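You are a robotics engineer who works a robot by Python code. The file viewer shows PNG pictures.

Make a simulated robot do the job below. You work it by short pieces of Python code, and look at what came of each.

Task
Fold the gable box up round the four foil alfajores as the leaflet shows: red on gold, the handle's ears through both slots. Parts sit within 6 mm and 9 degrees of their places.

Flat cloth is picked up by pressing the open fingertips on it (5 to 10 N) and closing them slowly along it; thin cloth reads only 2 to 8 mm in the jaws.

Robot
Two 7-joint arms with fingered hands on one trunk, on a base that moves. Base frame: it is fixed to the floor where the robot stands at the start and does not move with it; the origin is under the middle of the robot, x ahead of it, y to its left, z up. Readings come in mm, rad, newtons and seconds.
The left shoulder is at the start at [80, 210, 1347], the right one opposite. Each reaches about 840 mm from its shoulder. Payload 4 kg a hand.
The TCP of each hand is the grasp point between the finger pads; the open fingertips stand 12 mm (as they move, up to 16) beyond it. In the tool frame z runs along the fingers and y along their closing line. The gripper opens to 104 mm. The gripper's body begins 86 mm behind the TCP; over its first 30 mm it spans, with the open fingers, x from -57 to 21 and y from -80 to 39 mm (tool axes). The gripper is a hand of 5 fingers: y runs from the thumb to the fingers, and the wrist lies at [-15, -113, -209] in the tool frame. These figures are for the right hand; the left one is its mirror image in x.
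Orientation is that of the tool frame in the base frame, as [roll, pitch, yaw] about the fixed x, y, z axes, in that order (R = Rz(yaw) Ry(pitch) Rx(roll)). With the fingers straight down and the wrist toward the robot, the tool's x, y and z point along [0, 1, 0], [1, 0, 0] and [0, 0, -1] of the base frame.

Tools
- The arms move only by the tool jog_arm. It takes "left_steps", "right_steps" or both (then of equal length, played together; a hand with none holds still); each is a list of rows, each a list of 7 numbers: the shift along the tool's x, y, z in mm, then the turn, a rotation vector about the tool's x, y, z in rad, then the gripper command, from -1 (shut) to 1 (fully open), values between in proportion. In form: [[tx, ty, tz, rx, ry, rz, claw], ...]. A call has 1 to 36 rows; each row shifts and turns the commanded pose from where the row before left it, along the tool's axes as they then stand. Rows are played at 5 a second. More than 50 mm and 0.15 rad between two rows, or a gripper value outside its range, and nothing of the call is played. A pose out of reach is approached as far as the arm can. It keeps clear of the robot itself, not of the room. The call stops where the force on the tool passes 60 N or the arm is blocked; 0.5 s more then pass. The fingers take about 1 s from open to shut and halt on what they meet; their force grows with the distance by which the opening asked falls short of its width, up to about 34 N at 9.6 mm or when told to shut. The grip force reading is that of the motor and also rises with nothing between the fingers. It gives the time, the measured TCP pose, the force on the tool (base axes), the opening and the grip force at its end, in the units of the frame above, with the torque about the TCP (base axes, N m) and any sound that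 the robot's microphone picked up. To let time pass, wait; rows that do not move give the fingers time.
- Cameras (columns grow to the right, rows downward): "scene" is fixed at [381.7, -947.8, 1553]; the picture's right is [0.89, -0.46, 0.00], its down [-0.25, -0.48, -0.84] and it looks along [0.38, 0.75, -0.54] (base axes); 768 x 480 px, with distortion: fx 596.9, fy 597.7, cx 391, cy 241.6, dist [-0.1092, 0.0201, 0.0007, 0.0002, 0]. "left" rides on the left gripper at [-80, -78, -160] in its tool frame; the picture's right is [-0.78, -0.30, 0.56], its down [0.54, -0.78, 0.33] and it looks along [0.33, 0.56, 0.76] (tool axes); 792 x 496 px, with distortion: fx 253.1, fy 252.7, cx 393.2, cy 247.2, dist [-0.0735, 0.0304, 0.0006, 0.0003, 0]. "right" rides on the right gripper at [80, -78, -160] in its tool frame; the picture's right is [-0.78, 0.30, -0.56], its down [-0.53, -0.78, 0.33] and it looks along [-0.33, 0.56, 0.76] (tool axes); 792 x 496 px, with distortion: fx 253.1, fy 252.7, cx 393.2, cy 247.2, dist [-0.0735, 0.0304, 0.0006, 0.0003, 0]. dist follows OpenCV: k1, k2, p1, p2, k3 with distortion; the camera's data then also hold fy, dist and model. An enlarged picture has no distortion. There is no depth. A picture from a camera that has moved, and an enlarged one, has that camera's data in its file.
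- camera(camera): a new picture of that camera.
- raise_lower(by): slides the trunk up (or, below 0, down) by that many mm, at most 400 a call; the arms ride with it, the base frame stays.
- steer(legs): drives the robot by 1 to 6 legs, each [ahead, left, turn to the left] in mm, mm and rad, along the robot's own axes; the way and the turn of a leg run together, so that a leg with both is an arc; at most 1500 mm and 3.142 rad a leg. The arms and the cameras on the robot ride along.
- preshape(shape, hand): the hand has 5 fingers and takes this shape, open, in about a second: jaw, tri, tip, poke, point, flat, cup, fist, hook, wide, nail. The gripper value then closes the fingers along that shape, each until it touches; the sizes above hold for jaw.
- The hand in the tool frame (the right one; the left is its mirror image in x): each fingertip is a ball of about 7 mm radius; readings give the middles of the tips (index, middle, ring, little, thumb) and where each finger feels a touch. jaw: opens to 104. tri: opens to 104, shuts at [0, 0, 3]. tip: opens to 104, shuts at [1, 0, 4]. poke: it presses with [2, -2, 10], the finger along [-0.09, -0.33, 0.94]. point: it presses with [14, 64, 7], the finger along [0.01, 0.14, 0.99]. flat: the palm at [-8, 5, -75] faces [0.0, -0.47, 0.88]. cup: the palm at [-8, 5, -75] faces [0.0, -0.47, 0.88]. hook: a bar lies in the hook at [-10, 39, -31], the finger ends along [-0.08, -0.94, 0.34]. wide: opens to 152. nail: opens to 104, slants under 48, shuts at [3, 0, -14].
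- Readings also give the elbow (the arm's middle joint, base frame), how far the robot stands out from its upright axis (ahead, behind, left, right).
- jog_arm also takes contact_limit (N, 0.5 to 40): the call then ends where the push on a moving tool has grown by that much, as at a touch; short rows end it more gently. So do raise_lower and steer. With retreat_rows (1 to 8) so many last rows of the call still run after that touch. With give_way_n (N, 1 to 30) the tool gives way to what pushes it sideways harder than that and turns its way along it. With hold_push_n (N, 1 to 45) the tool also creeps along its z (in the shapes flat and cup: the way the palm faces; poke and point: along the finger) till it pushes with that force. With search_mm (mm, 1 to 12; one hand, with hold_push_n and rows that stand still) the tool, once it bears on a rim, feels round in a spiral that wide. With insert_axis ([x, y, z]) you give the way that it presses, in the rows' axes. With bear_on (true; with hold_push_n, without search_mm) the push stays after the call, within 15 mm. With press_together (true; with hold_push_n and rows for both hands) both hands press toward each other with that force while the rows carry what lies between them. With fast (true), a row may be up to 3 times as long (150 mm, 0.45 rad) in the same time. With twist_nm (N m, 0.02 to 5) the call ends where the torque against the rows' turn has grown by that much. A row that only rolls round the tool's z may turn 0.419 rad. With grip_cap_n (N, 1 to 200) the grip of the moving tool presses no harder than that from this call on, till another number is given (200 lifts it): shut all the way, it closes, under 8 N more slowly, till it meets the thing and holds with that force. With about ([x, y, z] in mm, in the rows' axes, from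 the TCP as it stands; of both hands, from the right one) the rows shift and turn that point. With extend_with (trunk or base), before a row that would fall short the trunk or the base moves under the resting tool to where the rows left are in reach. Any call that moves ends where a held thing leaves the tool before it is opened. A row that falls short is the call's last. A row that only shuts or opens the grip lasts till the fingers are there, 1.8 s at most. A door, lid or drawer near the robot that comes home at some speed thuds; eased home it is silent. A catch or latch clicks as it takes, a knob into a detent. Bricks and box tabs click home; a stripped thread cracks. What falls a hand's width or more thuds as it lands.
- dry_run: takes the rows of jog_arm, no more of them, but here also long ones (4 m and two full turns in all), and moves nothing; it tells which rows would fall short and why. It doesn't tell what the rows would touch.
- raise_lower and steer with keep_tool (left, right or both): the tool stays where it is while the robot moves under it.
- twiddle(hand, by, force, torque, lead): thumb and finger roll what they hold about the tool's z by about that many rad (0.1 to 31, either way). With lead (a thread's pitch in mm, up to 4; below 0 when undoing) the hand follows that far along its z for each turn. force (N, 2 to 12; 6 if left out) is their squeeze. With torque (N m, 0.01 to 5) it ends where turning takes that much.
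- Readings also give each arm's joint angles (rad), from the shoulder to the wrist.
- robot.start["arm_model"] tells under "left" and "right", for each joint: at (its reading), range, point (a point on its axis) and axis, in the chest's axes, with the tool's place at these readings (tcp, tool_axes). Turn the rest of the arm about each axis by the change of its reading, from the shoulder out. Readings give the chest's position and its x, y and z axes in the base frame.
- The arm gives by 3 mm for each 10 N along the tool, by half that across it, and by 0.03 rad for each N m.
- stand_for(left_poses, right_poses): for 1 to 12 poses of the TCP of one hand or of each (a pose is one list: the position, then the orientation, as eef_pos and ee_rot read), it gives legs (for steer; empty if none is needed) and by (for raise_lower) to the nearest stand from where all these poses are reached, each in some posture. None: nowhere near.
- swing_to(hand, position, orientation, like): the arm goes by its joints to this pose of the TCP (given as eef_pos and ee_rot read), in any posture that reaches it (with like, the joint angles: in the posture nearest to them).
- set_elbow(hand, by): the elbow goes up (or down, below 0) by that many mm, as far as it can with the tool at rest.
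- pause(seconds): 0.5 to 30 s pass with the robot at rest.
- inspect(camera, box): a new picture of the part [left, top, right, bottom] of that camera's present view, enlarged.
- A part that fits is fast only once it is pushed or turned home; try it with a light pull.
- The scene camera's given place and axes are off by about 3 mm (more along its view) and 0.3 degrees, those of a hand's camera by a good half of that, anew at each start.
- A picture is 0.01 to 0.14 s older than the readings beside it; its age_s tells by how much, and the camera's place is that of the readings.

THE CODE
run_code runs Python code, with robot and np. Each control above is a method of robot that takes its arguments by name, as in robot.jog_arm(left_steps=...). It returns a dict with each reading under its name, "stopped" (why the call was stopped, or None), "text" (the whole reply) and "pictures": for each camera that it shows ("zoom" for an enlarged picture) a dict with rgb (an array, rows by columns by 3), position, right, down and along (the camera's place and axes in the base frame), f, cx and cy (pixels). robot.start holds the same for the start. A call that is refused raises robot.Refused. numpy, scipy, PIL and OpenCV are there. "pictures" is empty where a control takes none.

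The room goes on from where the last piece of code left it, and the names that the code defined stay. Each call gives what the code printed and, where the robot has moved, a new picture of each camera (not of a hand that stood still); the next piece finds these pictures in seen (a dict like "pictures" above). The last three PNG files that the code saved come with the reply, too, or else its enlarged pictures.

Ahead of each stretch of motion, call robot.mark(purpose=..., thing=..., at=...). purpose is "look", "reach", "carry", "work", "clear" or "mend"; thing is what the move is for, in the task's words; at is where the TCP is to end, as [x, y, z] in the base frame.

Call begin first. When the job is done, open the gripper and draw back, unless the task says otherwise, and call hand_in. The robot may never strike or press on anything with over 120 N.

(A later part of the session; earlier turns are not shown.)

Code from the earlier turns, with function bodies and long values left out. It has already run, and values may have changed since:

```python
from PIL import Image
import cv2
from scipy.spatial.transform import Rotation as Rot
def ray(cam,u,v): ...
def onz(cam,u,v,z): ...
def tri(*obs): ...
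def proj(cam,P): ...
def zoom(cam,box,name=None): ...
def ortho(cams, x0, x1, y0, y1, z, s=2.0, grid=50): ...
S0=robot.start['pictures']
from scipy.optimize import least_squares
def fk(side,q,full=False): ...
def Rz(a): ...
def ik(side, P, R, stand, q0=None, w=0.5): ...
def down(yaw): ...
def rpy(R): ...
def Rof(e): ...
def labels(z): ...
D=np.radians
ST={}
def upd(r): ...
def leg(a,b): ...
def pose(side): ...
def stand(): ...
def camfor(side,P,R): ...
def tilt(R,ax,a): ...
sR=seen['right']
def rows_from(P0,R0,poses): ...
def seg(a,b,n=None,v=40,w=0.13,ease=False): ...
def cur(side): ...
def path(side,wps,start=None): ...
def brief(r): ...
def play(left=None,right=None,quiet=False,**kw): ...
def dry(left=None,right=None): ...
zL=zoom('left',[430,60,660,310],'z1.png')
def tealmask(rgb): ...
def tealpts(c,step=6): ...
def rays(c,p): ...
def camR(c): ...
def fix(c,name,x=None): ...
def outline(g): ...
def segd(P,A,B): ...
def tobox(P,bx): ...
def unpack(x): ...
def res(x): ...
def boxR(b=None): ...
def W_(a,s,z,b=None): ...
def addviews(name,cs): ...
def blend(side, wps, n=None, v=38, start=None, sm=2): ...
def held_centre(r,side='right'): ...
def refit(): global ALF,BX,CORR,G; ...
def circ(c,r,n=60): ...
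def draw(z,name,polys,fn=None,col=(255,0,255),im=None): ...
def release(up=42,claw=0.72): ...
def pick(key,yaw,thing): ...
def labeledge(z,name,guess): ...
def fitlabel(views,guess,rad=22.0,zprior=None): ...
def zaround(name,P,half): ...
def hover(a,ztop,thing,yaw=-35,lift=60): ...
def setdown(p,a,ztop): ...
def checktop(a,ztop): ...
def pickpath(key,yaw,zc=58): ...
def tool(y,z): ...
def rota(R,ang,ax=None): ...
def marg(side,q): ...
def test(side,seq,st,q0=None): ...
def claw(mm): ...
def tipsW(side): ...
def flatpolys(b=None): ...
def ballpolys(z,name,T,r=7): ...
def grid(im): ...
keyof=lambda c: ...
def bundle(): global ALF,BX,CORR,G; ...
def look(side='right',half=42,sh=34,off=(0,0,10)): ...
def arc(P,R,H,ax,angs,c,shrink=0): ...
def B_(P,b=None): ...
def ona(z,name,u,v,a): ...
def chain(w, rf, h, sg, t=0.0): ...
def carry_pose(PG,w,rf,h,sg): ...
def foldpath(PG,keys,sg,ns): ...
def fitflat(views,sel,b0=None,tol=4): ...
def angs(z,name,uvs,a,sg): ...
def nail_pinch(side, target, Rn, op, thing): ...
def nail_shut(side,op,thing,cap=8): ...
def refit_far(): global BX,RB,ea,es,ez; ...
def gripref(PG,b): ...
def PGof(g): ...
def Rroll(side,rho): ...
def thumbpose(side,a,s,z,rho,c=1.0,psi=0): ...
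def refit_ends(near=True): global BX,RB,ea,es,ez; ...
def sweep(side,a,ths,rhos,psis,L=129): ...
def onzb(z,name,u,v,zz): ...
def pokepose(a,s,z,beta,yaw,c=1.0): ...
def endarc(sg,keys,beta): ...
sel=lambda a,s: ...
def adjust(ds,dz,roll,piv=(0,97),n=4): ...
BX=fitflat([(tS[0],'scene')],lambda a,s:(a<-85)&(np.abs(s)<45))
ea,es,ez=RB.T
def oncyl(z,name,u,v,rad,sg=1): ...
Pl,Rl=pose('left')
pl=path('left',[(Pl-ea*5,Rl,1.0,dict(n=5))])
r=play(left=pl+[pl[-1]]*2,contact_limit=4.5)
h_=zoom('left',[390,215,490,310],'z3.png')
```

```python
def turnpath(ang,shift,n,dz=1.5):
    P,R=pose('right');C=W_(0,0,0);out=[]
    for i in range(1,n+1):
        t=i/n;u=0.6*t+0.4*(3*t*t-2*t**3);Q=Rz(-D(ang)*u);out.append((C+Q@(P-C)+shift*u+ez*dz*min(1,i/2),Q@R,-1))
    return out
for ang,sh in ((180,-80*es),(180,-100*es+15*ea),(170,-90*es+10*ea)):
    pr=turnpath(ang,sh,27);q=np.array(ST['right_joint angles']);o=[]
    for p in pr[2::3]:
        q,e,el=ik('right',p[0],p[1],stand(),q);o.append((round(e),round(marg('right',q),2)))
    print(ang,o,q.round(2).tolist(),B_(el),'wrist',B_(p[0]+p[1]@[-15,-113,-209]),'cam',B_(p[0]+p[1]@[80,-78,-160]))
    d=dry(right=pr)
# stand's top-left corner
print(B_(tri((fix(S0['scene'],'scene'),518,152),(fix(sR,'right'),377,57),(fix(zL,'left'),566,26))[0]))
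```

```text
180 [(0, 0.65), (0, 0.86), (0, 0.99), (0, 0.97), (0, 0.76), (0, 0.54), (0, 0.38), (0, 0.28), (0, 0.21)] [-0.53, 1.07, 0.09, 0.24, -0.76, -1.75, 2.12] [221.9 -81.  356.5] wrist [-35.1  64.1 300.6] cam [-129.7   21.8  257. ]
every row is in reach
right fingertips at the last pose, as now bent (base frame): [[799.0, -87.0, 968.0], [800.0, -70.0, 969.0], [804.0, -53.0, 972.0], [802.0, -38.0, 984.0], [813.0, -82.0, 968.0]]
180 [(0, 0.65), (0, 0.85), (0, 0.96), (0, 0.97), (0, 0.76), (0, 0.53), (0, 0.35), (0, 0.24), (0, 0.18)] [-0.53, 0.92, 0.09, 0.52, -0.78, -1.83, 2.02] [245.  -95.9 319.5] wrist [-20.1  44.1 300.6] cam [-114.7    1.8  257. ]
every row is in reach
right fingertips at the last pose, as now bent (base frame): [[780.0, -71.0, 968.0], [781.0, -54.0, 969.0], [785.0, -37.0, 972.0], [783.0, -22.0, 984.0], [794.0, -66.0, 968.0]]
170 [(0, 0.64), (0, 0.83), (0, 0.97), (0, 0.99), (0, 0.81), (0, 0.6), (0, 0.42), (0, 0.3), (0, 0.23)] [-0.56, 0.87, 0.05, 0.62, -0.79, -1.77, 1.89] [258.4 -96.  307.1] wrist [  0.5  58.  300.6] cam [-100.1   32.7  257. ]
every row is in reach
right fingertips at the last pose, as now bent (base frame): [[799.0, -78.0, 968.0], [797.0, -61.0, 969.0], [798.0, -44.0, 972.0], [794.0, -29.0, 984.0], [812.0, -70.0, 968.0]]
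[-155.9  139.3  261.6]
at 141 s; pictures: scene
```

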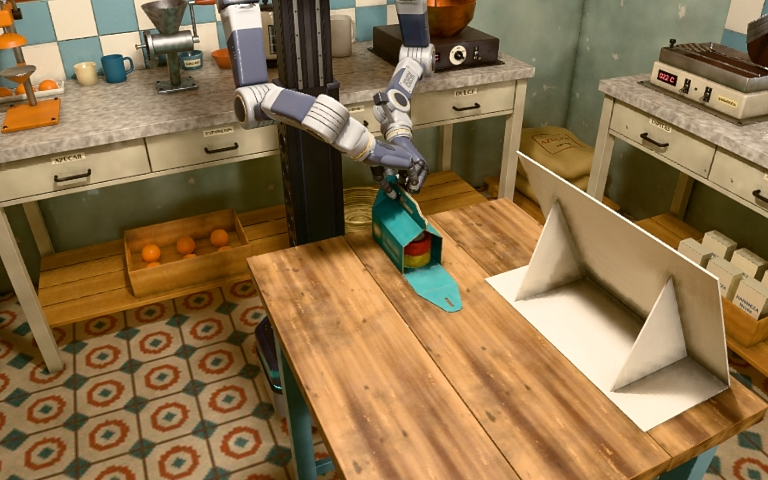

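```python
Pl,Rl=pose('left');hv=pokepose(212,35,35,52,12)
pl=blend('left',[(Pl+ea*35+es*5,Rl,1.0),hv],sm=1.5)
robot.mark(purpose='clear',thing='the latched near end flap',at=hv[0].tolist())
r=play(left=pl+[pl[-1]]*2);print(r['left_fingertips'])
f2=zoom('right',[260,230,420,390],'z1.png');h_=zoom('left',[330,10,520,190],'z3.png')
```

```text
t 142.9 stopped None
  left [942.4, 177.5, 901.1] [3.135, 0.911, 0.146] F [0.3, 0.0, 0.5] gap 0.0 gf 0.1 el [1249.8, 537.1, 1151.5]
  right [891.5, 10.8, 971.9] [2.988, 0.004, 1.514] F [0.6, 0.3, 4.2] gap 5.4 gf 17.9 el [701.9, 297.4, 1101.4]
  > left_mean force: [-0.04, -0.02, -0.08]
  > right_mean force: [0.19, -0.65, 4.93]
  > right_touch: [[6.1, 3.6, 3.0], [-12.4, 2.9, 2.0], [-28.1, 3.2, 5.5], [-42.2, 4.8, -13.6], [0.1, -0.8, 2.6]]
  > left joints allow a turn about the tool's z of: [2.793, 0.0]
[[-1.8, 0.0, 3.0], [8.8, -3.1, -46.9], [25.5, -6.6, -55.1], [37.0, -8.9, -62.2], [-6.1, -3.3, -41.1]]
at 143 s; pictures: scene, left, z1.png, z3.png
```

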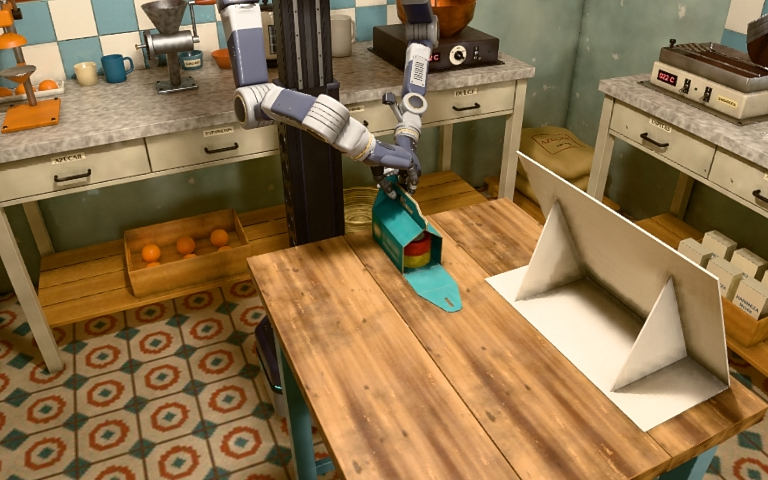

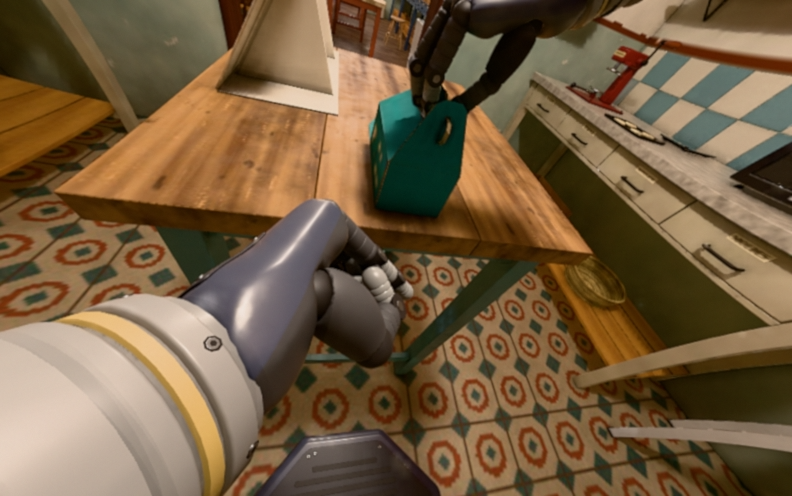

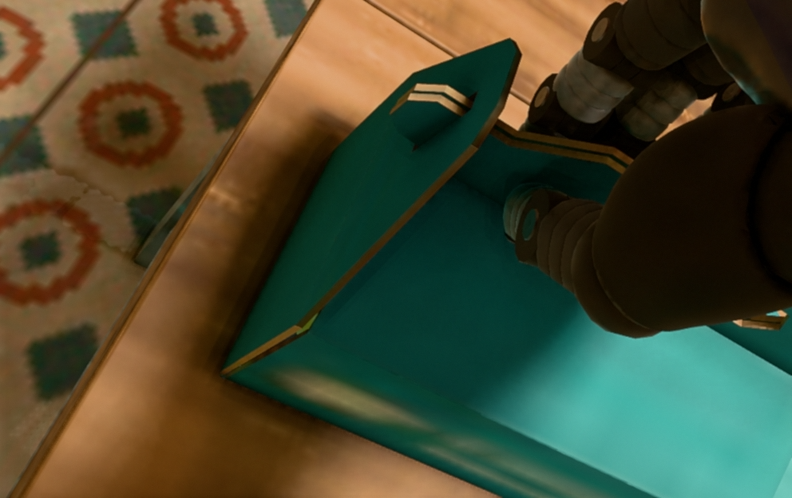

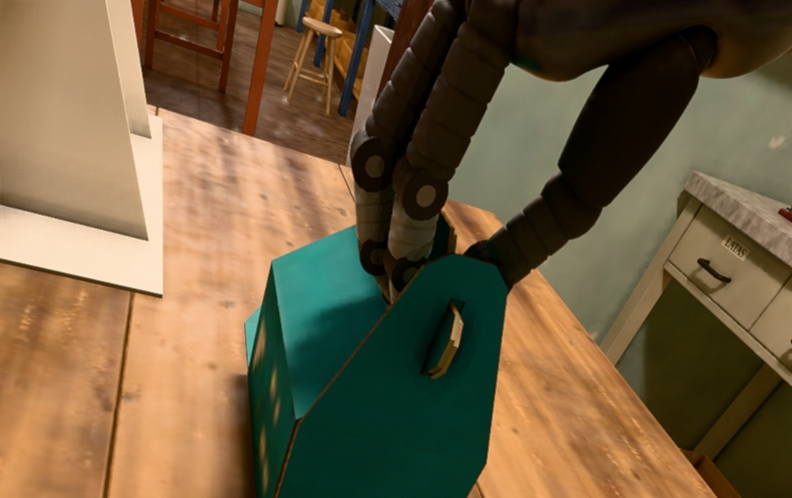

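```python
SH=-85*es+10*ea;TP=turnpath(180,SH,30,dz=1.5);Cend=W_(0,0,0)+SH
robot.mark(purpose='carry',thing='turn the box so that its other end flap overhangs the table edge',at=TP[-1][0].tolist())
r=play(right=TP[:13])
e_=zoom('scene',[280,170,470,290],'z2.png')
```

```text
t 146.0 stopped None
  left [942.6, 177.3, 901.0] [3.139, 0.912, 0.151] F [0.1, 0.2, 1.4] gap 0.0 gf 0.0 el [1249.5, 539.1, 1148.5]
  right [901.7, -21.1, 971.4] [2.985, 0.004, 0.198] F [-1.4, -0.5, 2.3] gap 4.3 gf 17.8 el [714.2, 367.5, 1081.2]
  > right_touch: [[5.9, 1.9, 2.8], [-10.7, 3.3, 2.3], [-31.2, 3.7, 6.9], [-43.3, 5.9, -12.8], [0.0, -2.5, 2.7]]
  > right joints allow a turn about the tool's z of: [2.793, -3.316]
at 146 s; pictures: scene, right, z2.png
```

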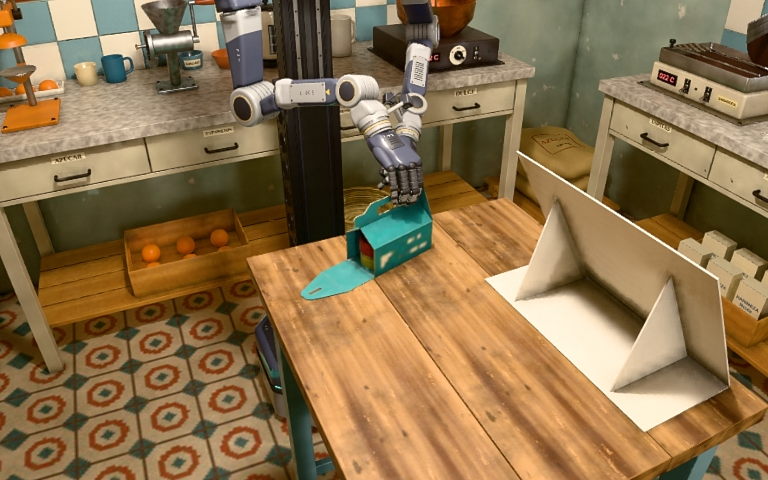

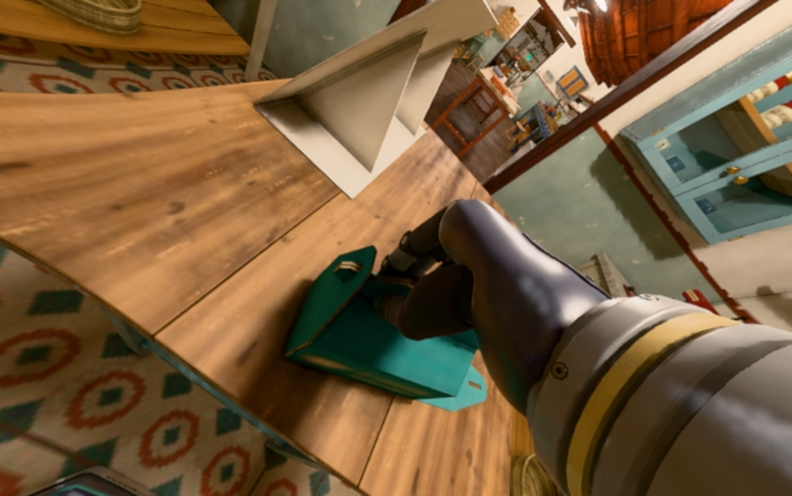

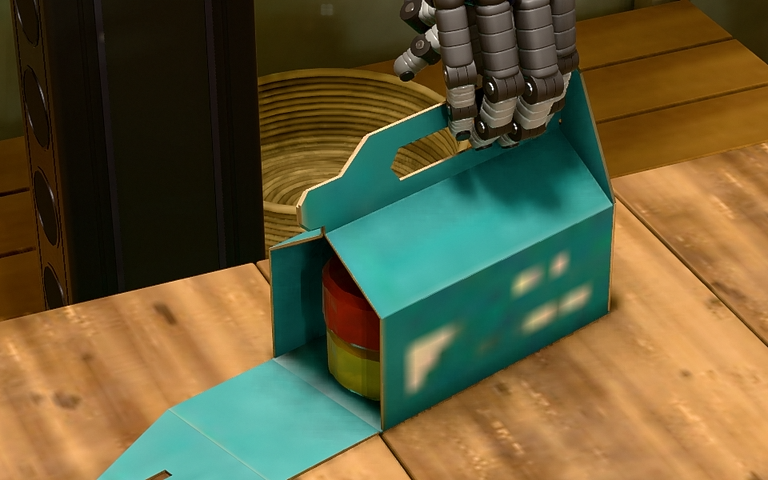

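```python
dz=pose('right')[0][2]-TP[12][0][2]
r=play(right=[(p+[0,0,dz],R_,c) for p,R_,c in TP[13:]]+[(TP[-1][0]+[0,0,dz],TP[-1][1],-1)]*2)
BX=np.r_[Cend,BX[3]];RB=boxR();ea,es,ez=RB.T
e_=zoom('scene',[290,170,480,290],'z2.png');h_=zoom('left',[390,60,640,300],'z3.png')
```

```text
t 149.8 stopped None
  left [943.0, 176.1, 900.4] [3.14, 0.913, 0.151] F [-0.2, 0.5, -1.0] gap 0.0 gf 0.0 el [1249.2, 540.3, 1148.0]
  right [804.1, -73.8, 971.2] [2.987, 0.007, -1.628] F [1.0, -0.7, 4.2] gap 2.9 gf 18.0 el [819.3, 198.6, 1194.5]
  > left_mean force: [-0.19, 0.06, -0.14]
  > right_mean force: [1.12, -0.19, 5.56]
  > right_touch: [[5.6, 1.8, 3.4], [-11.3, 2.6, 2.4], [-30.8, 2.2, 7.7], [-43.1, 6.0, -13.6], [0.7, -1.9, 2.8]]
  > right joints allow a turn about the tool's z of: [0.175, -3.84]
at 150 s; pictures: scene, right, z2.png, z3.png
```

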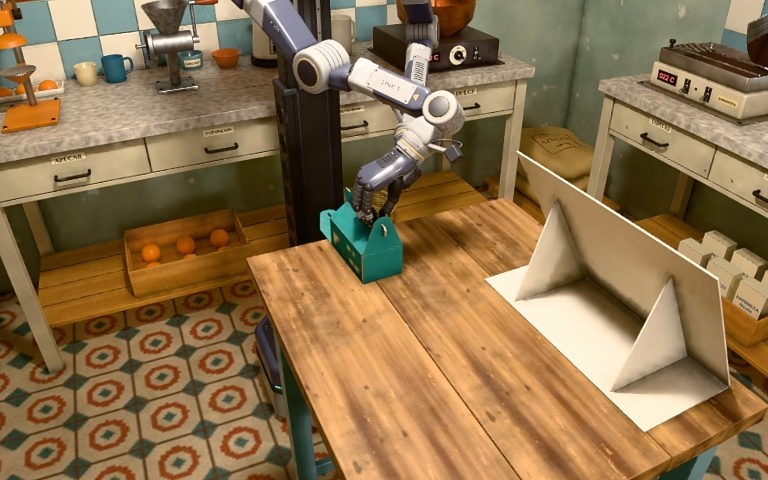

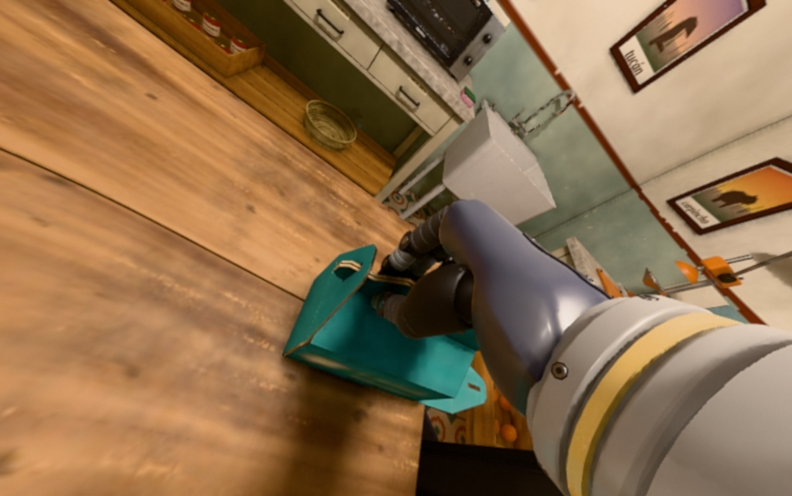

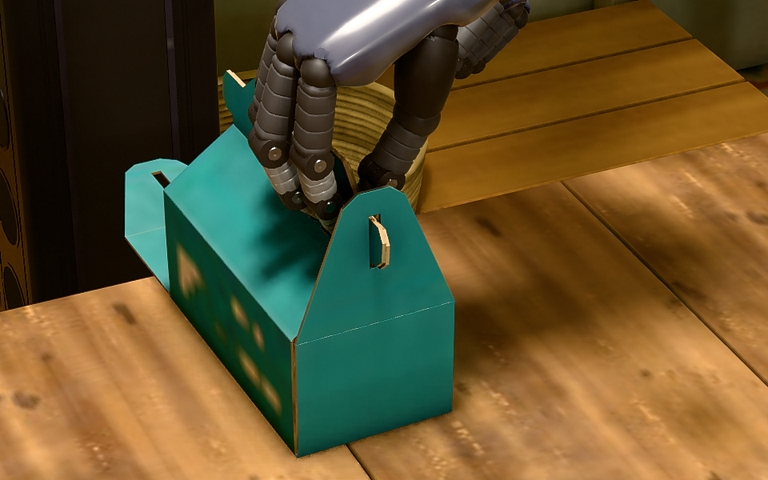

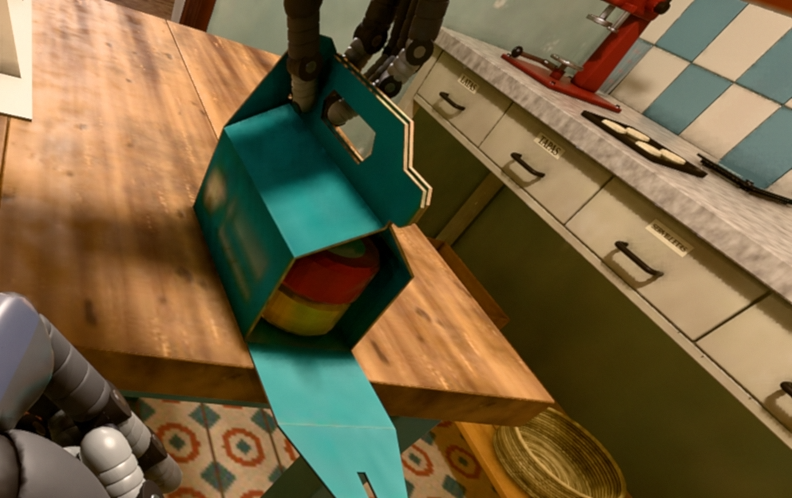

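```python
selN=lambda a,s:(a>85)&(np.abs(s)<48)
tL=[zoom('left',[430,215,560,335])];tS=[zoom('scene',[290,180,418,260])]
b=fitflat([(tL[0],'left')],selN,tol=7);b=fitflat([(tL[0],'left')],selN,b0=b,tol=3);bS=fitflat([(tS[0],'scene')],lambda a,s:(a>130)&(np.abs(s)<48),b0=b,tol=4)
cs=[onz(fix(e_,'scene'),*uv,860.5) for uv in ((298,457),(452,409))];print(cs,[B_(c,b) for c in cs])
BX=b;RB=boxR();ea,es,ez=RB.T
PK=np.array([-2.5,-2,2.5])
pl1=blend('left',[pokepose(203,62,-18,52,10),pokepose(198,12,-27,52,10)],sm=1.5)
keysN=[(-4,119,10,11),(6,117,10,13),(17,114,11,16),(28,110,12,19),(39,106,13,22),(50,101,14,25),(60,96,14,28),(66,93,14,30),(71,91,13,31)]
pl2=endarc(1,keysN,52)
d=dry(left=pl1+pl2)
```

```text
fit [803.  -25.2] -0.02 108 med 0.11
fit [802.8 -25.1] -0.08 351 med 0.14
fit [802.9 -24.2] -0.32 94 med 0.12
[array([ 761.8, -104.6,  860.5]), array([ 846.4, -103.6,  860.5])] [array([-79.5, -40.9,  -1.6]), array([-78.4,  43.7,  -1.6])]
every row is in reach
left fingertips at the last pose, as now bent (base frame): [[813.0, 84.0, 946.0], [851.0, 110.0, 968.0], [863.0, 122.0, 961.0], [873.0, 130.0, 956.0], [839.0, 103.0, 976.0]]
at 150 s; pictures: scene, 272_zoom.png, 273_zoom.png
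```

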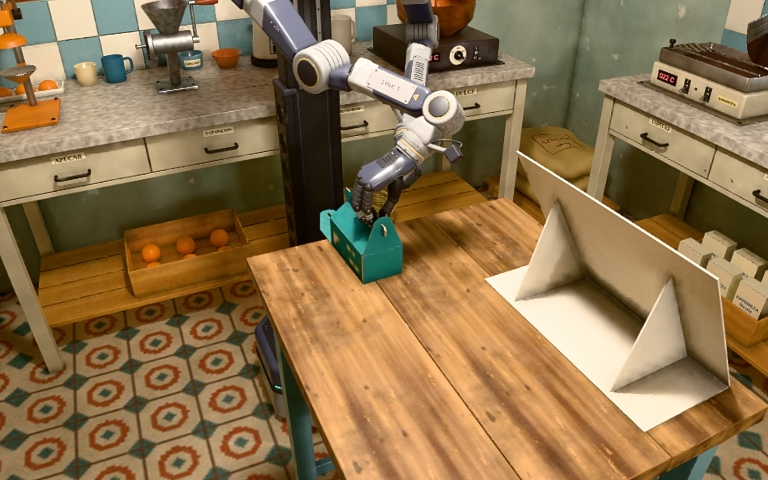

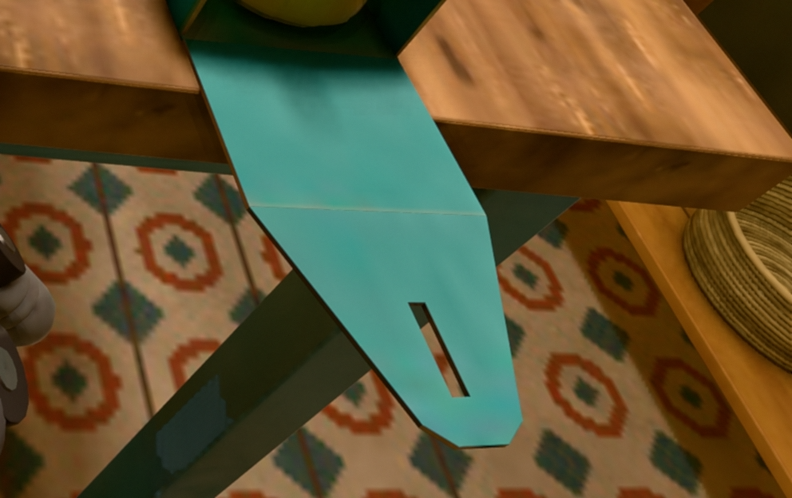

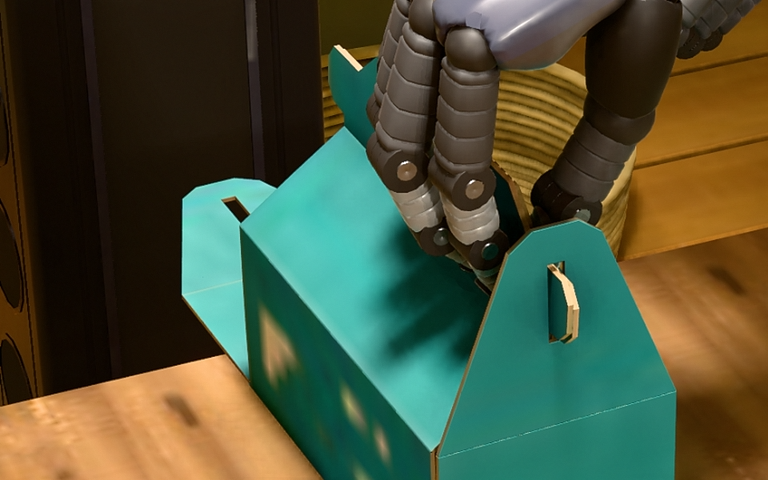

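```python
robot.mark(purpose='reach',thing='left finger under the second end flap',at=pl1[-1][0].tolist())
r=play(left=pl1);print(B_(tipsW('left')[0]),B_(pose('right')[0]))
tL=[zoom('left',[340,165,480,300])];bL=fitflat([(tL[0],'left')],selN,tol=4)
g_=zoom('left',[350,10,500,190],'z1.png');h_=zoom('left',[400,10,500,92],'z3.png')
```

```text
t 151.4 stopped None
  left [814.4, 172.8, 832.4] [-3.138, 0.904, 0.169] F [0.6, -0.9, -0.4] gap 0.0 gf 0.1 el [1079.8, 537.5, 1118.2]
  right [803.3, -74.1, 972.0] [2.987, 0.007, -1.628] F [1.2, -1.2, 5.7] gap 2.9 gf 18.0 el [819.3, 198.6, 1194.5]
  > right_touch: [[6.2, 2.0, 3.2], [-10.7, 2.0, 1.6], [-30.9, 3.8, 6.7], [-42.9, 5.3, -13.0], [1.8, -2.1, 2.7]]
  > left joints allow a turn about the tool's z of: [2.793, -1.047]
[197.4   7.9 -30.1] [-49.    0.6 109.9]
fit [802.3 -24.8] -0.07 427 med 0.24
at 151 s; pictures: scene, left, z1.png, z3.png
```

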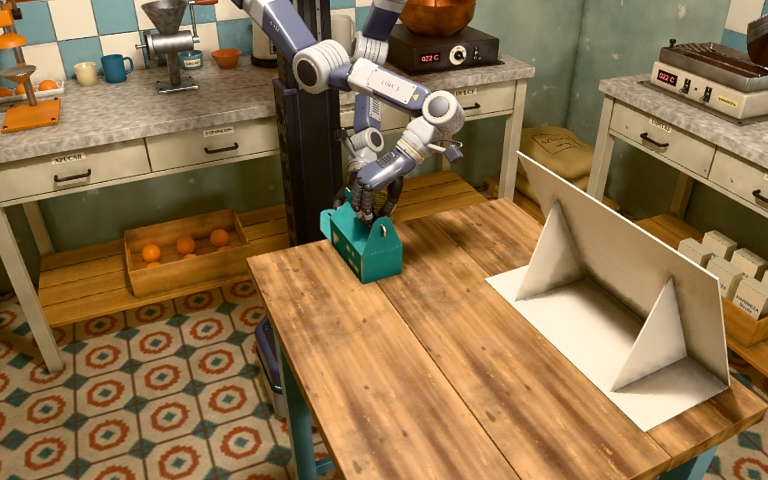

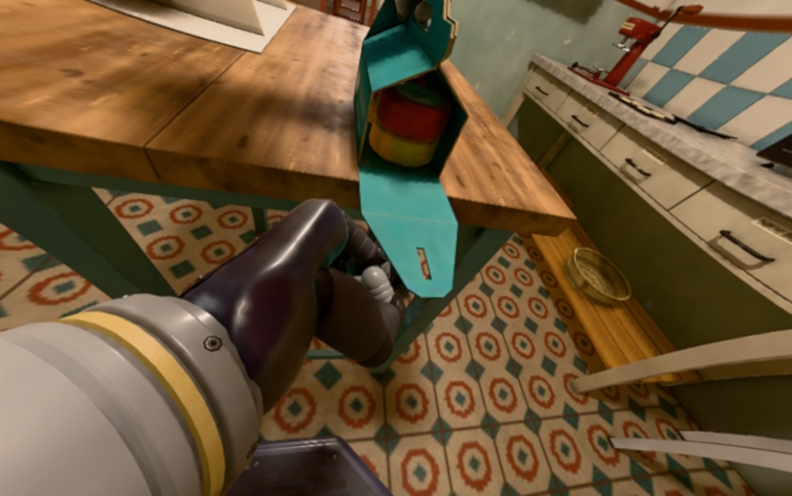

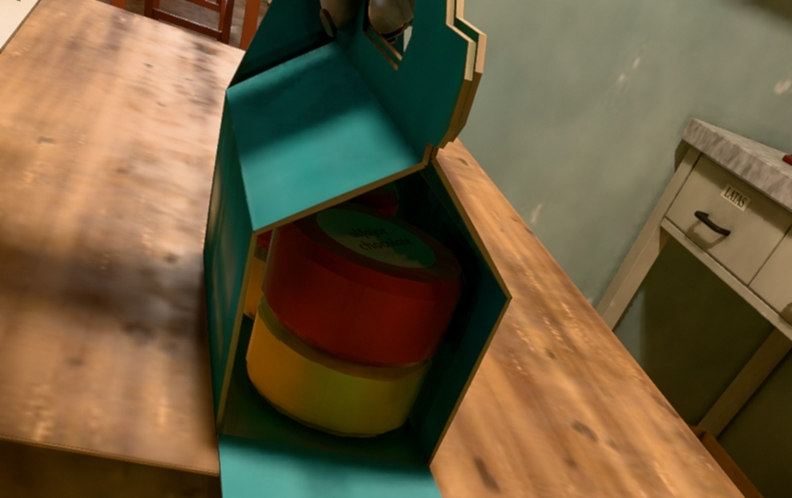

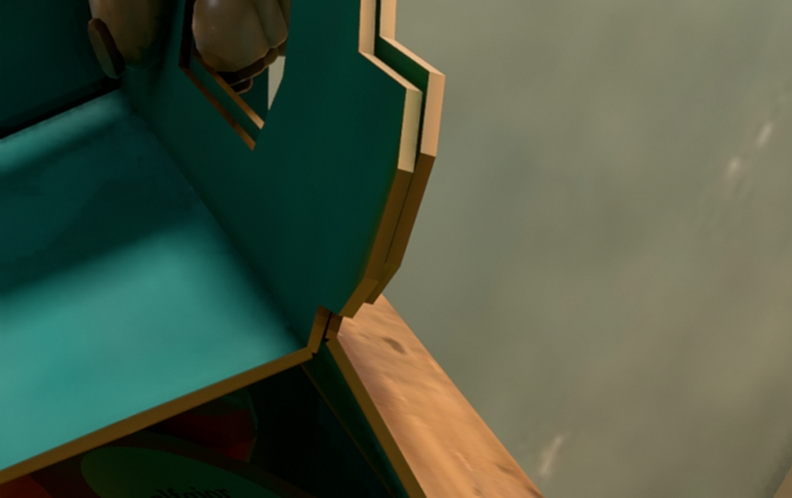

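```python
BX=bL;RB=boxR();ea,es,ez=RB.T
for n_,uv in dict(lb=(219,431),lt=(254,232),rt=(510,297),rb=(430,465)).items(): print(n_,ona(g_,'left',*uv,77.7))
for n_,uv in dict(ridgeL=(312,352),ridgeR=(330,342)).items(): print(n_,ona(h_,'left',*uv,77.7))
for n_,uv in dict(Ltop=(405,170),Lbot=(370,280),Rtop=(428,155),Rbot=(393,265)).items(): print(n_,ona(h_,'left',*uv,91))
for n_,uv in dict(Ltop=(413,91),Rtop=(437,73)).items(): print(n_,ona(h_,'left',*uv,86))
c0=W_(37.5,0,0);pl=[circ(c0+[0,0,z],r_) for z,r_ in ((60,22),(56,34.5),(33,34.5),(26,34.5),(3,34.5))]
im=np.clip(g_['rgb'].astype(float)*2.2,0,255).astype(np.uint8);draw(g_,'left',pl,'z1.png',im=im)
```

```text
lb [77.7 41.3 -0.3]
lt [77.7 42.1 65.5]
rt [ 77.7 -42.7  65.4]
rb [ 77.7 -43.1  -0.3]
ridgeL [77.7 -0.4 92.2]
ridgeR [77.7 -2.3 93.7]
Ltop [ 91.    0.8 113.2]
Lbot [ 91.    0.4 103. ]
Rtop [ 91.   -1.2 115. ]
Rbot [ 91.   -1.7 105. ]
Ltop [ 86.    1.2 119.1]
Rtop [ 86.   -0.8 121.1]
at 151 s; pictures: z1.png
```

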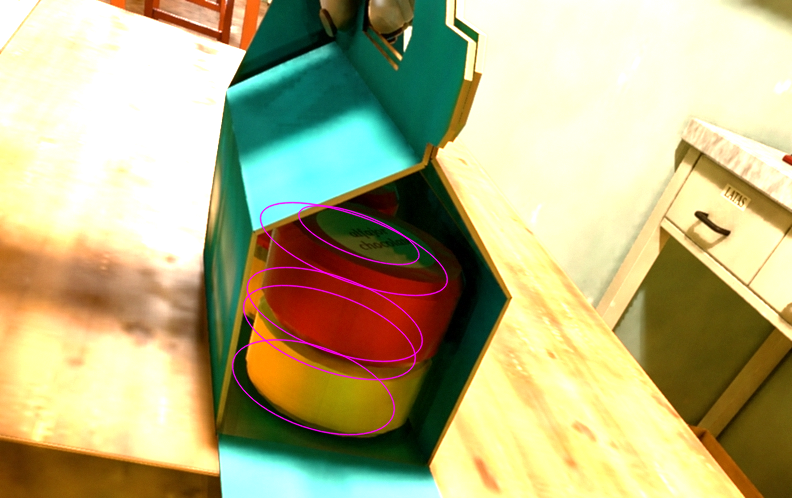

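```python
k_=zoom('left',[350,70,482,176])
def bright(z,g=0.6): return (255*np.clip(z['rgb']/255.*1.6,0,1)**g).astype(np.uint8)
im=bright(k_);Image.fromarray(cv2.resize(im,None,fx=1.5,fy=1.5,interpolation=cv2.INTER_CUBIC)).save('z1.png')
print(B_(fix(k_,'left')['position']),k_['rgb'].shape)
```

```text
[288.4  74.1 134.1] (498, 792, 3)
at 151 s; pictures: z1.png
```

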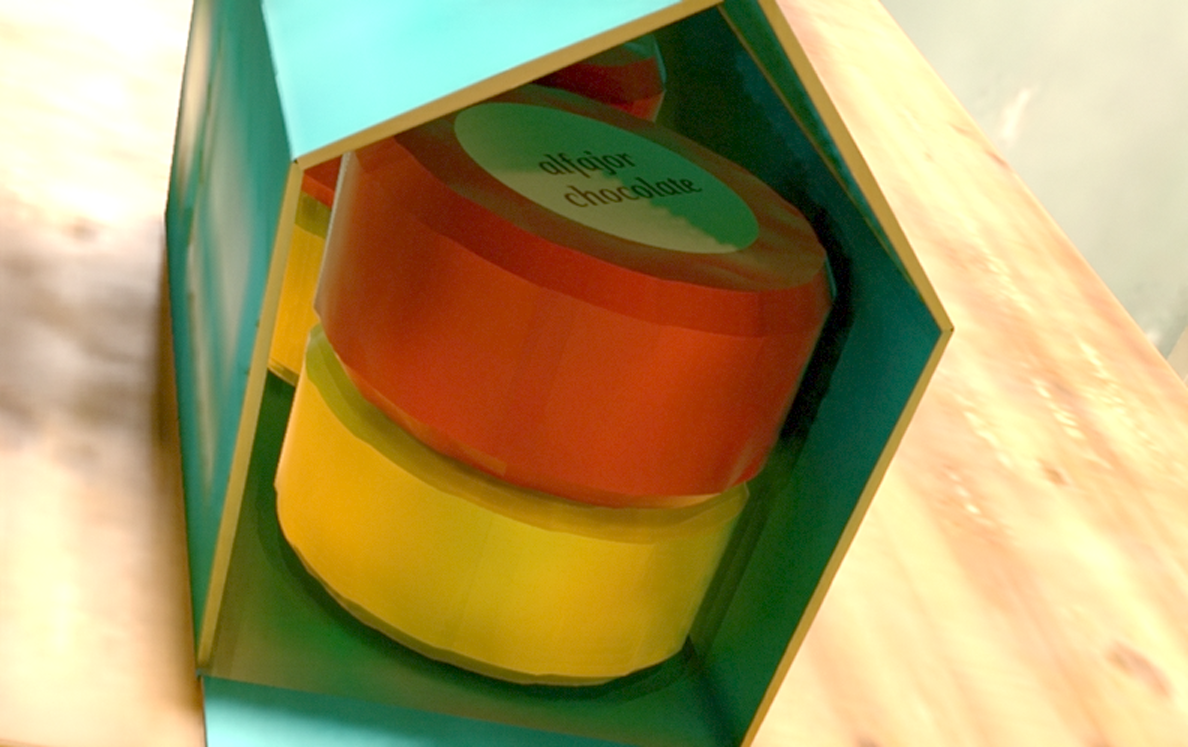

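```python
def rb(z,name,pts,sc=1.5):
    c=fix(z,name);d=rays(c,(np.array(pts,float)+0.5)/sc-0.5);return B_(c['position']),d@boxR()
o,d=rb(k_,'left',[(456,118),(470,107),(500,102),(550,110),(620,130),(700,170),(745,208),(759,233),(750,247),(720,253),(660,247),(600,230),(540,203),(490,172),(462,145)])
def lab(x,zfix=None):
    z=x[2] if zfix is None else zfix;P=o+d*((z-o[2])/d[:,2])[:,None];return np.linalg.norm(P[:,:2]-x[:2],axis=1)-(22.2 if zfix is None else x[2])
s=least_squares(lab,[38,-3,60]);print('label free z',s.x,np.abs(s.fun).mean().round(2))
s=least_squares(lambda x:lab(x,59.7),[38,-3,22]);print('label z=59.7',s.x,np.abs(s.fun).mean().round(2))
def sil(left,right,rad):
    o,d=rb(k_,'left',left+right);n=np.c_[-d[:,1],d[:,0]];n/=np.linalg.norm(n,axis=1)[:,None]
    s=least_squares(lambda x:np.abs(n@(x-o[:2]))-rad,[38,-3]);return s.x,s.fun.round(2)
for rad in (34.5,35): print(rad,'red',sil([(343,160),(317,300)],[(833,300),(762,470)],rad),'gold',sil([(305,362),(276,485)],[(747,505),(688,638)],rad))
o,d=rb(k_,'left',[(300,560),(360,625),(440,662),(520,682),(600,684),(660,662)]);P=o+d*((0.5-o[2])/d[:,2])[:,None];print(P[:,:2])
o,d=rb(k_,'left',[(203,672),(298,163),(948,330),(206,678)]);print(o+d*((77.7-o[0])/d[:,0])[:,None])
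o,d=rb(k_,'left',[(166,215),(206,678)]);print(o+d*((np.array([-1.5,0])-o[2])/d[:,2])[:,None])
```

```text
label free z [33.4 -7.7 59. ] 0.32
label z=59.7 [35.8 -6.9 22. ] 0.31
34.5 red (array([43.3, -4.5]), array([ 0.2, -0.2, -0.1,  0.1])) gold (array([42.9, -4.6]), array([-0.3,  0.2,  0.1, -0.2]))
35 red (array([39.7, -5.6]), array([ 0.2, -0.2, -0.1,  0.1])) gold (array([39.3, -5.8]), array([-0.3,  0.3,  0.1, -0.2]))
[[ 44.7  25. ]
 [ 60.4  17.1]
 [ 66.8   5.3]
 [ 68.6  -7.2]
 [ 65.4 -21. ]
 [ 56.  -33.5]]
[[ 77.7  41.6  -0.7]
 [ 77.7  41.7  65.4]
 [ 77.7 -42.7  65.1]
 [ 77.7  41.   -1.6]]
[[-81.5  41.   -1.5]
 [ 80.1  41.4   0. ]]
at 151 s; pictures: none, as the robot has not moved
```

```python
im=bright(k_);pl=[]
def stackp(a,s,zs=((59.7,22.2),(56,35),(33,35),(26,35),(3,35))): return [circ(W_(a,s,z),r_) for z,r_ in zs]
draw(k_,'left',stackp(-38,-0.7)[1:],im=im);i1=draw(k_,'left',stackp(-38,-0.7)[1:],im=im.copy())
i2=draw(k_,'left',stackp(38,-6),im=im.copy(),col=(255,255,255))
Image.fromarray(cv2.resize(i1,None,fx=1.5,fy=1.5,interpolation=cv2.INTER_CUBIC)).save('z1.png');Image.fromarray(cv2.resize(i2,None,fx=1.5,fy=1.5,interpolation=cv2.INTER_CUBIC)).save('z2.png')
o,d=rb(k_,'left',[(665,82),(658,112)]);n=np.c_[-d[:,1],d[:,0]];n/=np.linalg.norm(n,axis=1)[:,None]
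for a in (-36,-40,-44): print(a,[round(float(least_squares(lambda x:abs(nn@(np.array([a,x[0]])-o[:2]))-35,[0]).x[0]),1) for nn in n])
o,d=rb(k_,'left',[(271,371),(296,386)]);print(o+d*((0.5-o[2])/d[:,2])[:,None])
```

```text
-36 [2.3, 1.8]
-40 [0.9, 0.5]
-44 [-0.4, -0.9]
[[-18.1  24.9   0.5]
 [-14.3  20.6   0.5]]
at 151 s; pictures: z1.png, z2.png
```

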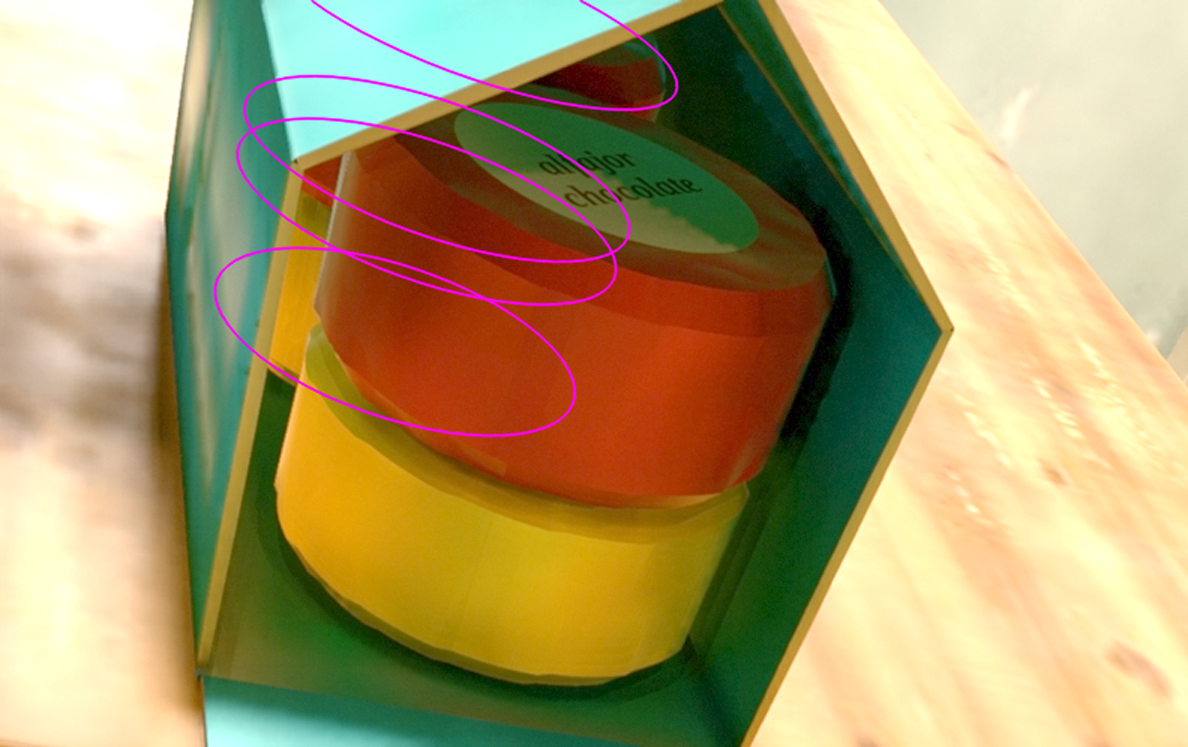

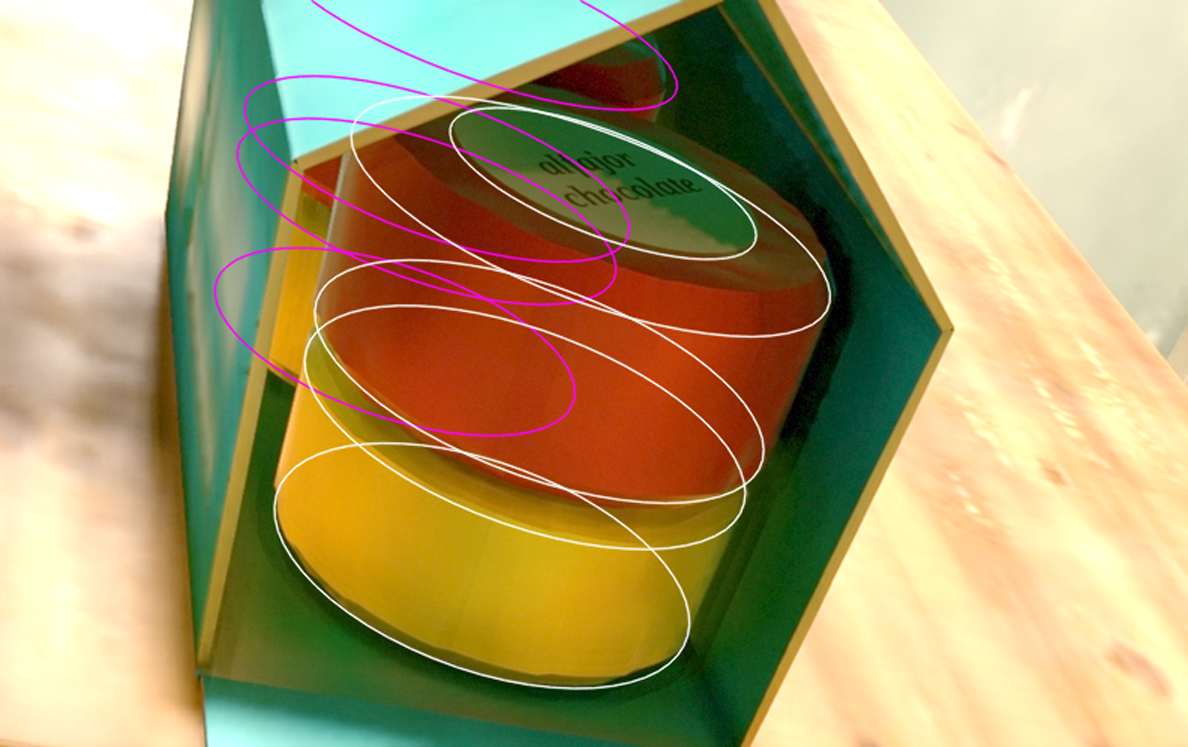

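```python
HS=np.array([(-3,3,-6,7.5),(-3.7,7,-15,9),(-4.5,14,-25,8),(-5,22,-36,9.5),(-6,26,-58,9),(-8,28,-80,11),
(11,30,-30,9),(10,5,-28,8.5),(9,-3,-47,7),(11,30,-55,9),(28,27,-35,9),(26,2,-36,8.5),(25,-7,-55,7),(43,21,-38,9),(40,-2,-44,8),(47,20,-75,11),
(-6,-3,-41,7),(-12,-22,-45,9),(-13,-33,-60,10),(-12,-42,-78,13),(-5,-40,-110,17),(-8,10,-95,15),(15,10,-95,15),(42,10,-95,15),(-8,-20,-125,17),(42,-20,-125,17),
(15,-45,-140,36),(15,-80,-175,38),(15,-113,-209,48),(-80,-78,-160,25),(-45,-75,-160,10)],float)
PK=np.array([-2,0,3.])
ob=[]
for a in np.arange(80,218,4):
    hw=41.7 if a<146 else 41.7-(a-146)*0.4
    ob+=[(a,s,0) for s in np.linspace(-hw,hw,15)]
for a in np.arange(40,78.1,3.8):
    for sg in(1,-1): ob+=[(a,sg*42-0.7,z) for z in np.arange(0,66,3)]+[(a,sg*s-0.7,93-s*0.66) for s in np.arange(0,42,3)]
ob+=[(a,0,z) for a in np.arange(40,92,3) for z in np.arange(98,122,3)]
ob=np.array(ob,float)
def clear(tip,Rb):
    C=tip+(HS[:,:3]-PK)@Rb.T;r=HS[:,3]
    d1=np.linalg.norm(C[:,None]-ob[None],axis=2).min(1)-r
    d2=np.hypot(np.maximum(C[:,0]-98,0),np.maximum(C[:,2]+2,0)+np.maximum(-40-C[:,2],0))-r
    d3=np.hypot(np.maximum(np.hypot(C[:,0]-37,C[:,1]+6.3)-35,0),np.maximum(C[:,2]-60,0))-r
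    A,B=np.array([-33,145,297.]),np.array([224,16,332.]);t=np.clip((C-A)@(B-A)/((B-A)@(B-A)),0,1);d4=np.linalg.norm(C-A-t[:,None]*(B-A),axis=1)-r-80
    d=np.minimum.reduce([d1,d2,d3,d4]);d[:2]+=4;return d.min(),d.argmin()
Pl,Rl=pose('left');tip=np.array([71,-31,19.]);rng=np.random.default_rng(0);out=[]
for Q in Rot.random(60000,random_state=1).as_matrix():
    f=RB.T@Q@[0.09,-0.33,0.94]
    if f[0]>-0.5 or f[2]>0: continue
    c,i=clear(tip,RB.T@Q)
    if c>2: out.append((np.degrees(np.linalg.norm(Rot.from_matrix(Rl.T@Q).as_rotvec())),c,i,f,Q))
out.sort(key=lambda x:x[0]);print(len(out));best=0
for ang,c,i,f,Q in out:
    if c>best+0.3:
        best=c;q,e,el=ik('left',W_(*tip)-Q@PK,Q,stand(),ST['left_joint angles']);print(round(ang),round(c,1),i,f.round(2).tolist(),'x',(RB.T@Q[:,0]).round(2).tolist(),'ik',round(e),round(marg('left',q),2),B_(W_(*tip)+Q@[15,-113,-209]))
```

```text
1047
46 2.3 14 [-0.52, -0.51, -0.68] x [0.19, 0.63, -0.75] ik 0 0.3 [304.4 -22.1  65.2]
50 3.1 6 [-0.58, -0.45, -0.68] x [0.06, 0.74, -0.67] ik 0 0.12 [307.7 -13.9  37.3]
51 4.9 6 [-0.56, -0.4, -0.73] x [0.21, 0.71, -0.68] ik 0 0.16 [305.2 -41.2  60.2]
55 6.3 0 [-0.54, -0.34, -0.77] x [0.37, 0.65, -0.66] ik 0 0.1 [296.6 -71.9  83. ]
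57 6.8 0 [-0.58, -0.3, -0.75] x [0.34, 0.68, -0.65] ik 4 0.03 [299.8 -74.5  68.3]
63 7.9 14 [-0.67, -0.2, -0.72] x [0.25, 0.78, -0.57] ik 21 0.03 [304.5 -75.2  33. ]
67 8.3 0 [-0.6, -0.04, -0.8] x [0.35, 0.84, -0.42] ik 22 0.03 [299.2 -92.8  47.2]
142 8.8 13 [-0.95, -0.07, -0.31] x [-0.4, 0.08, 0.91] ik 32 0.03 [203.8 157.8  77.4]
152 10.2 0 [-0.96, -0.17, -0.23] x [-0.31, -0.07, 0.95] ik 31 0.03 [184.1 167.2  86.8]
at 151 s; pictures: none, as the robot has not moved
```

```python
from scipy.optimize import minimize
HS0=HS.copy();HS1=HS.copy();HS1[:4]=[(-4,-4,-9,7.5),(-5,2,-17,9),(-5,10,-27,8),(-5,19,-38,9.5)];PK0=np.array([-2,0,3.]);PK1=np.array([-4,-9,-1.])
def clear2(Q):
    global HS,PK
    HS,PK=HS1,PK1;c1=clear(np.array([71,-31,18.]),RB.T@Q)
    HS,PK=HS0,PK0;c0=clear(np.array([71,-31,18.]),RB.T@Q)
    return c0,c1
Q0=[o_[4] for o_ in out if round(o_[0])==55 and o_[1]>6][0]
def cost(v):
    Q=Rot.from_rotvec(v).as_matrix()@Q0;c0,c1=clear2(Q);w=B_(W_(71,-31,18)+Q@[15,-113,-209])
    return -min(c0[0],c1[0])+0.03*max(0,-55-w[1])+0.03*max(0,55-w[2])
s=minimize(cost,[0,0,0],method='Nelder-Mead',options=dict(initial_simplex=np.r_[np.zeros((1,3)),np.eye(3)*0.12]));QN=Rot.from_rotvec(s.x).as_matrix()@Q0
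print(clear2(QN),(RB.T@QN).round(2).tolist(),'wrist',B_(W_(71,-31,18)+QN@[15,-113,-209]),'cam',B_(W_(71,-31,18)+QN@[-78,-78,-163]),'flex',RB.T@QN@(PK1-PK0))
def tp(a,s,z,Q,c=1.0,pk=None): return (W_(a,s,z)-Q@(PK0 if pk is None else pk),Q,c)
Qm=Rl@Rot.from_rotvec(Rot.from_matrix(Rl.T@QN).as_rotvec()*0.45).as_matrix()
pn=blend('left',[tp(200,58,-18,Rl),tp(178,55,40,Qm,0),tp(125,-22,48,QN,-1),tp(92,-32,28,QN,-1)],sm=1.5);print(len(pn))
d=dry(left=pn+[tp(71,-31,18,QN,-1)])
```

```text
((np.float64(7.660873712330451), np.int64(0)), (np.float64(7.597150033748939), np.int64(0))) [[0.24, -0.32, -0.91], [0.91, 0.41, 0.1], [-0.34, 0.85, -0.39]] wrist [302.3 -83.7  -1.5] cam [ 226.4 -149.4   42.2] flex [ 6.1 -5.9 -5.4]
16
left hand would fall short: row 6, 7, 8, 9, 10, 11, 12, 13, 14, 15, 16, 17 (row 6: the arm would meet the robot's body; short by 11.0 mm and 0.105 rad; the last pose is in reach with the trunk moved by -150.0 mm; with extend_with the robot looks for a place from which the rows are in reach)
left fingertips at the last pose, as now bent (base frame): [[774.0, 46.0, 881.0], [777.0, 95.0, 894.0], [789.0, 108.0, 889.0], [799.0, 118.0, 886.0], [764.0, 86.0, 897.0]]
at 151 s; pictures: scene
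```

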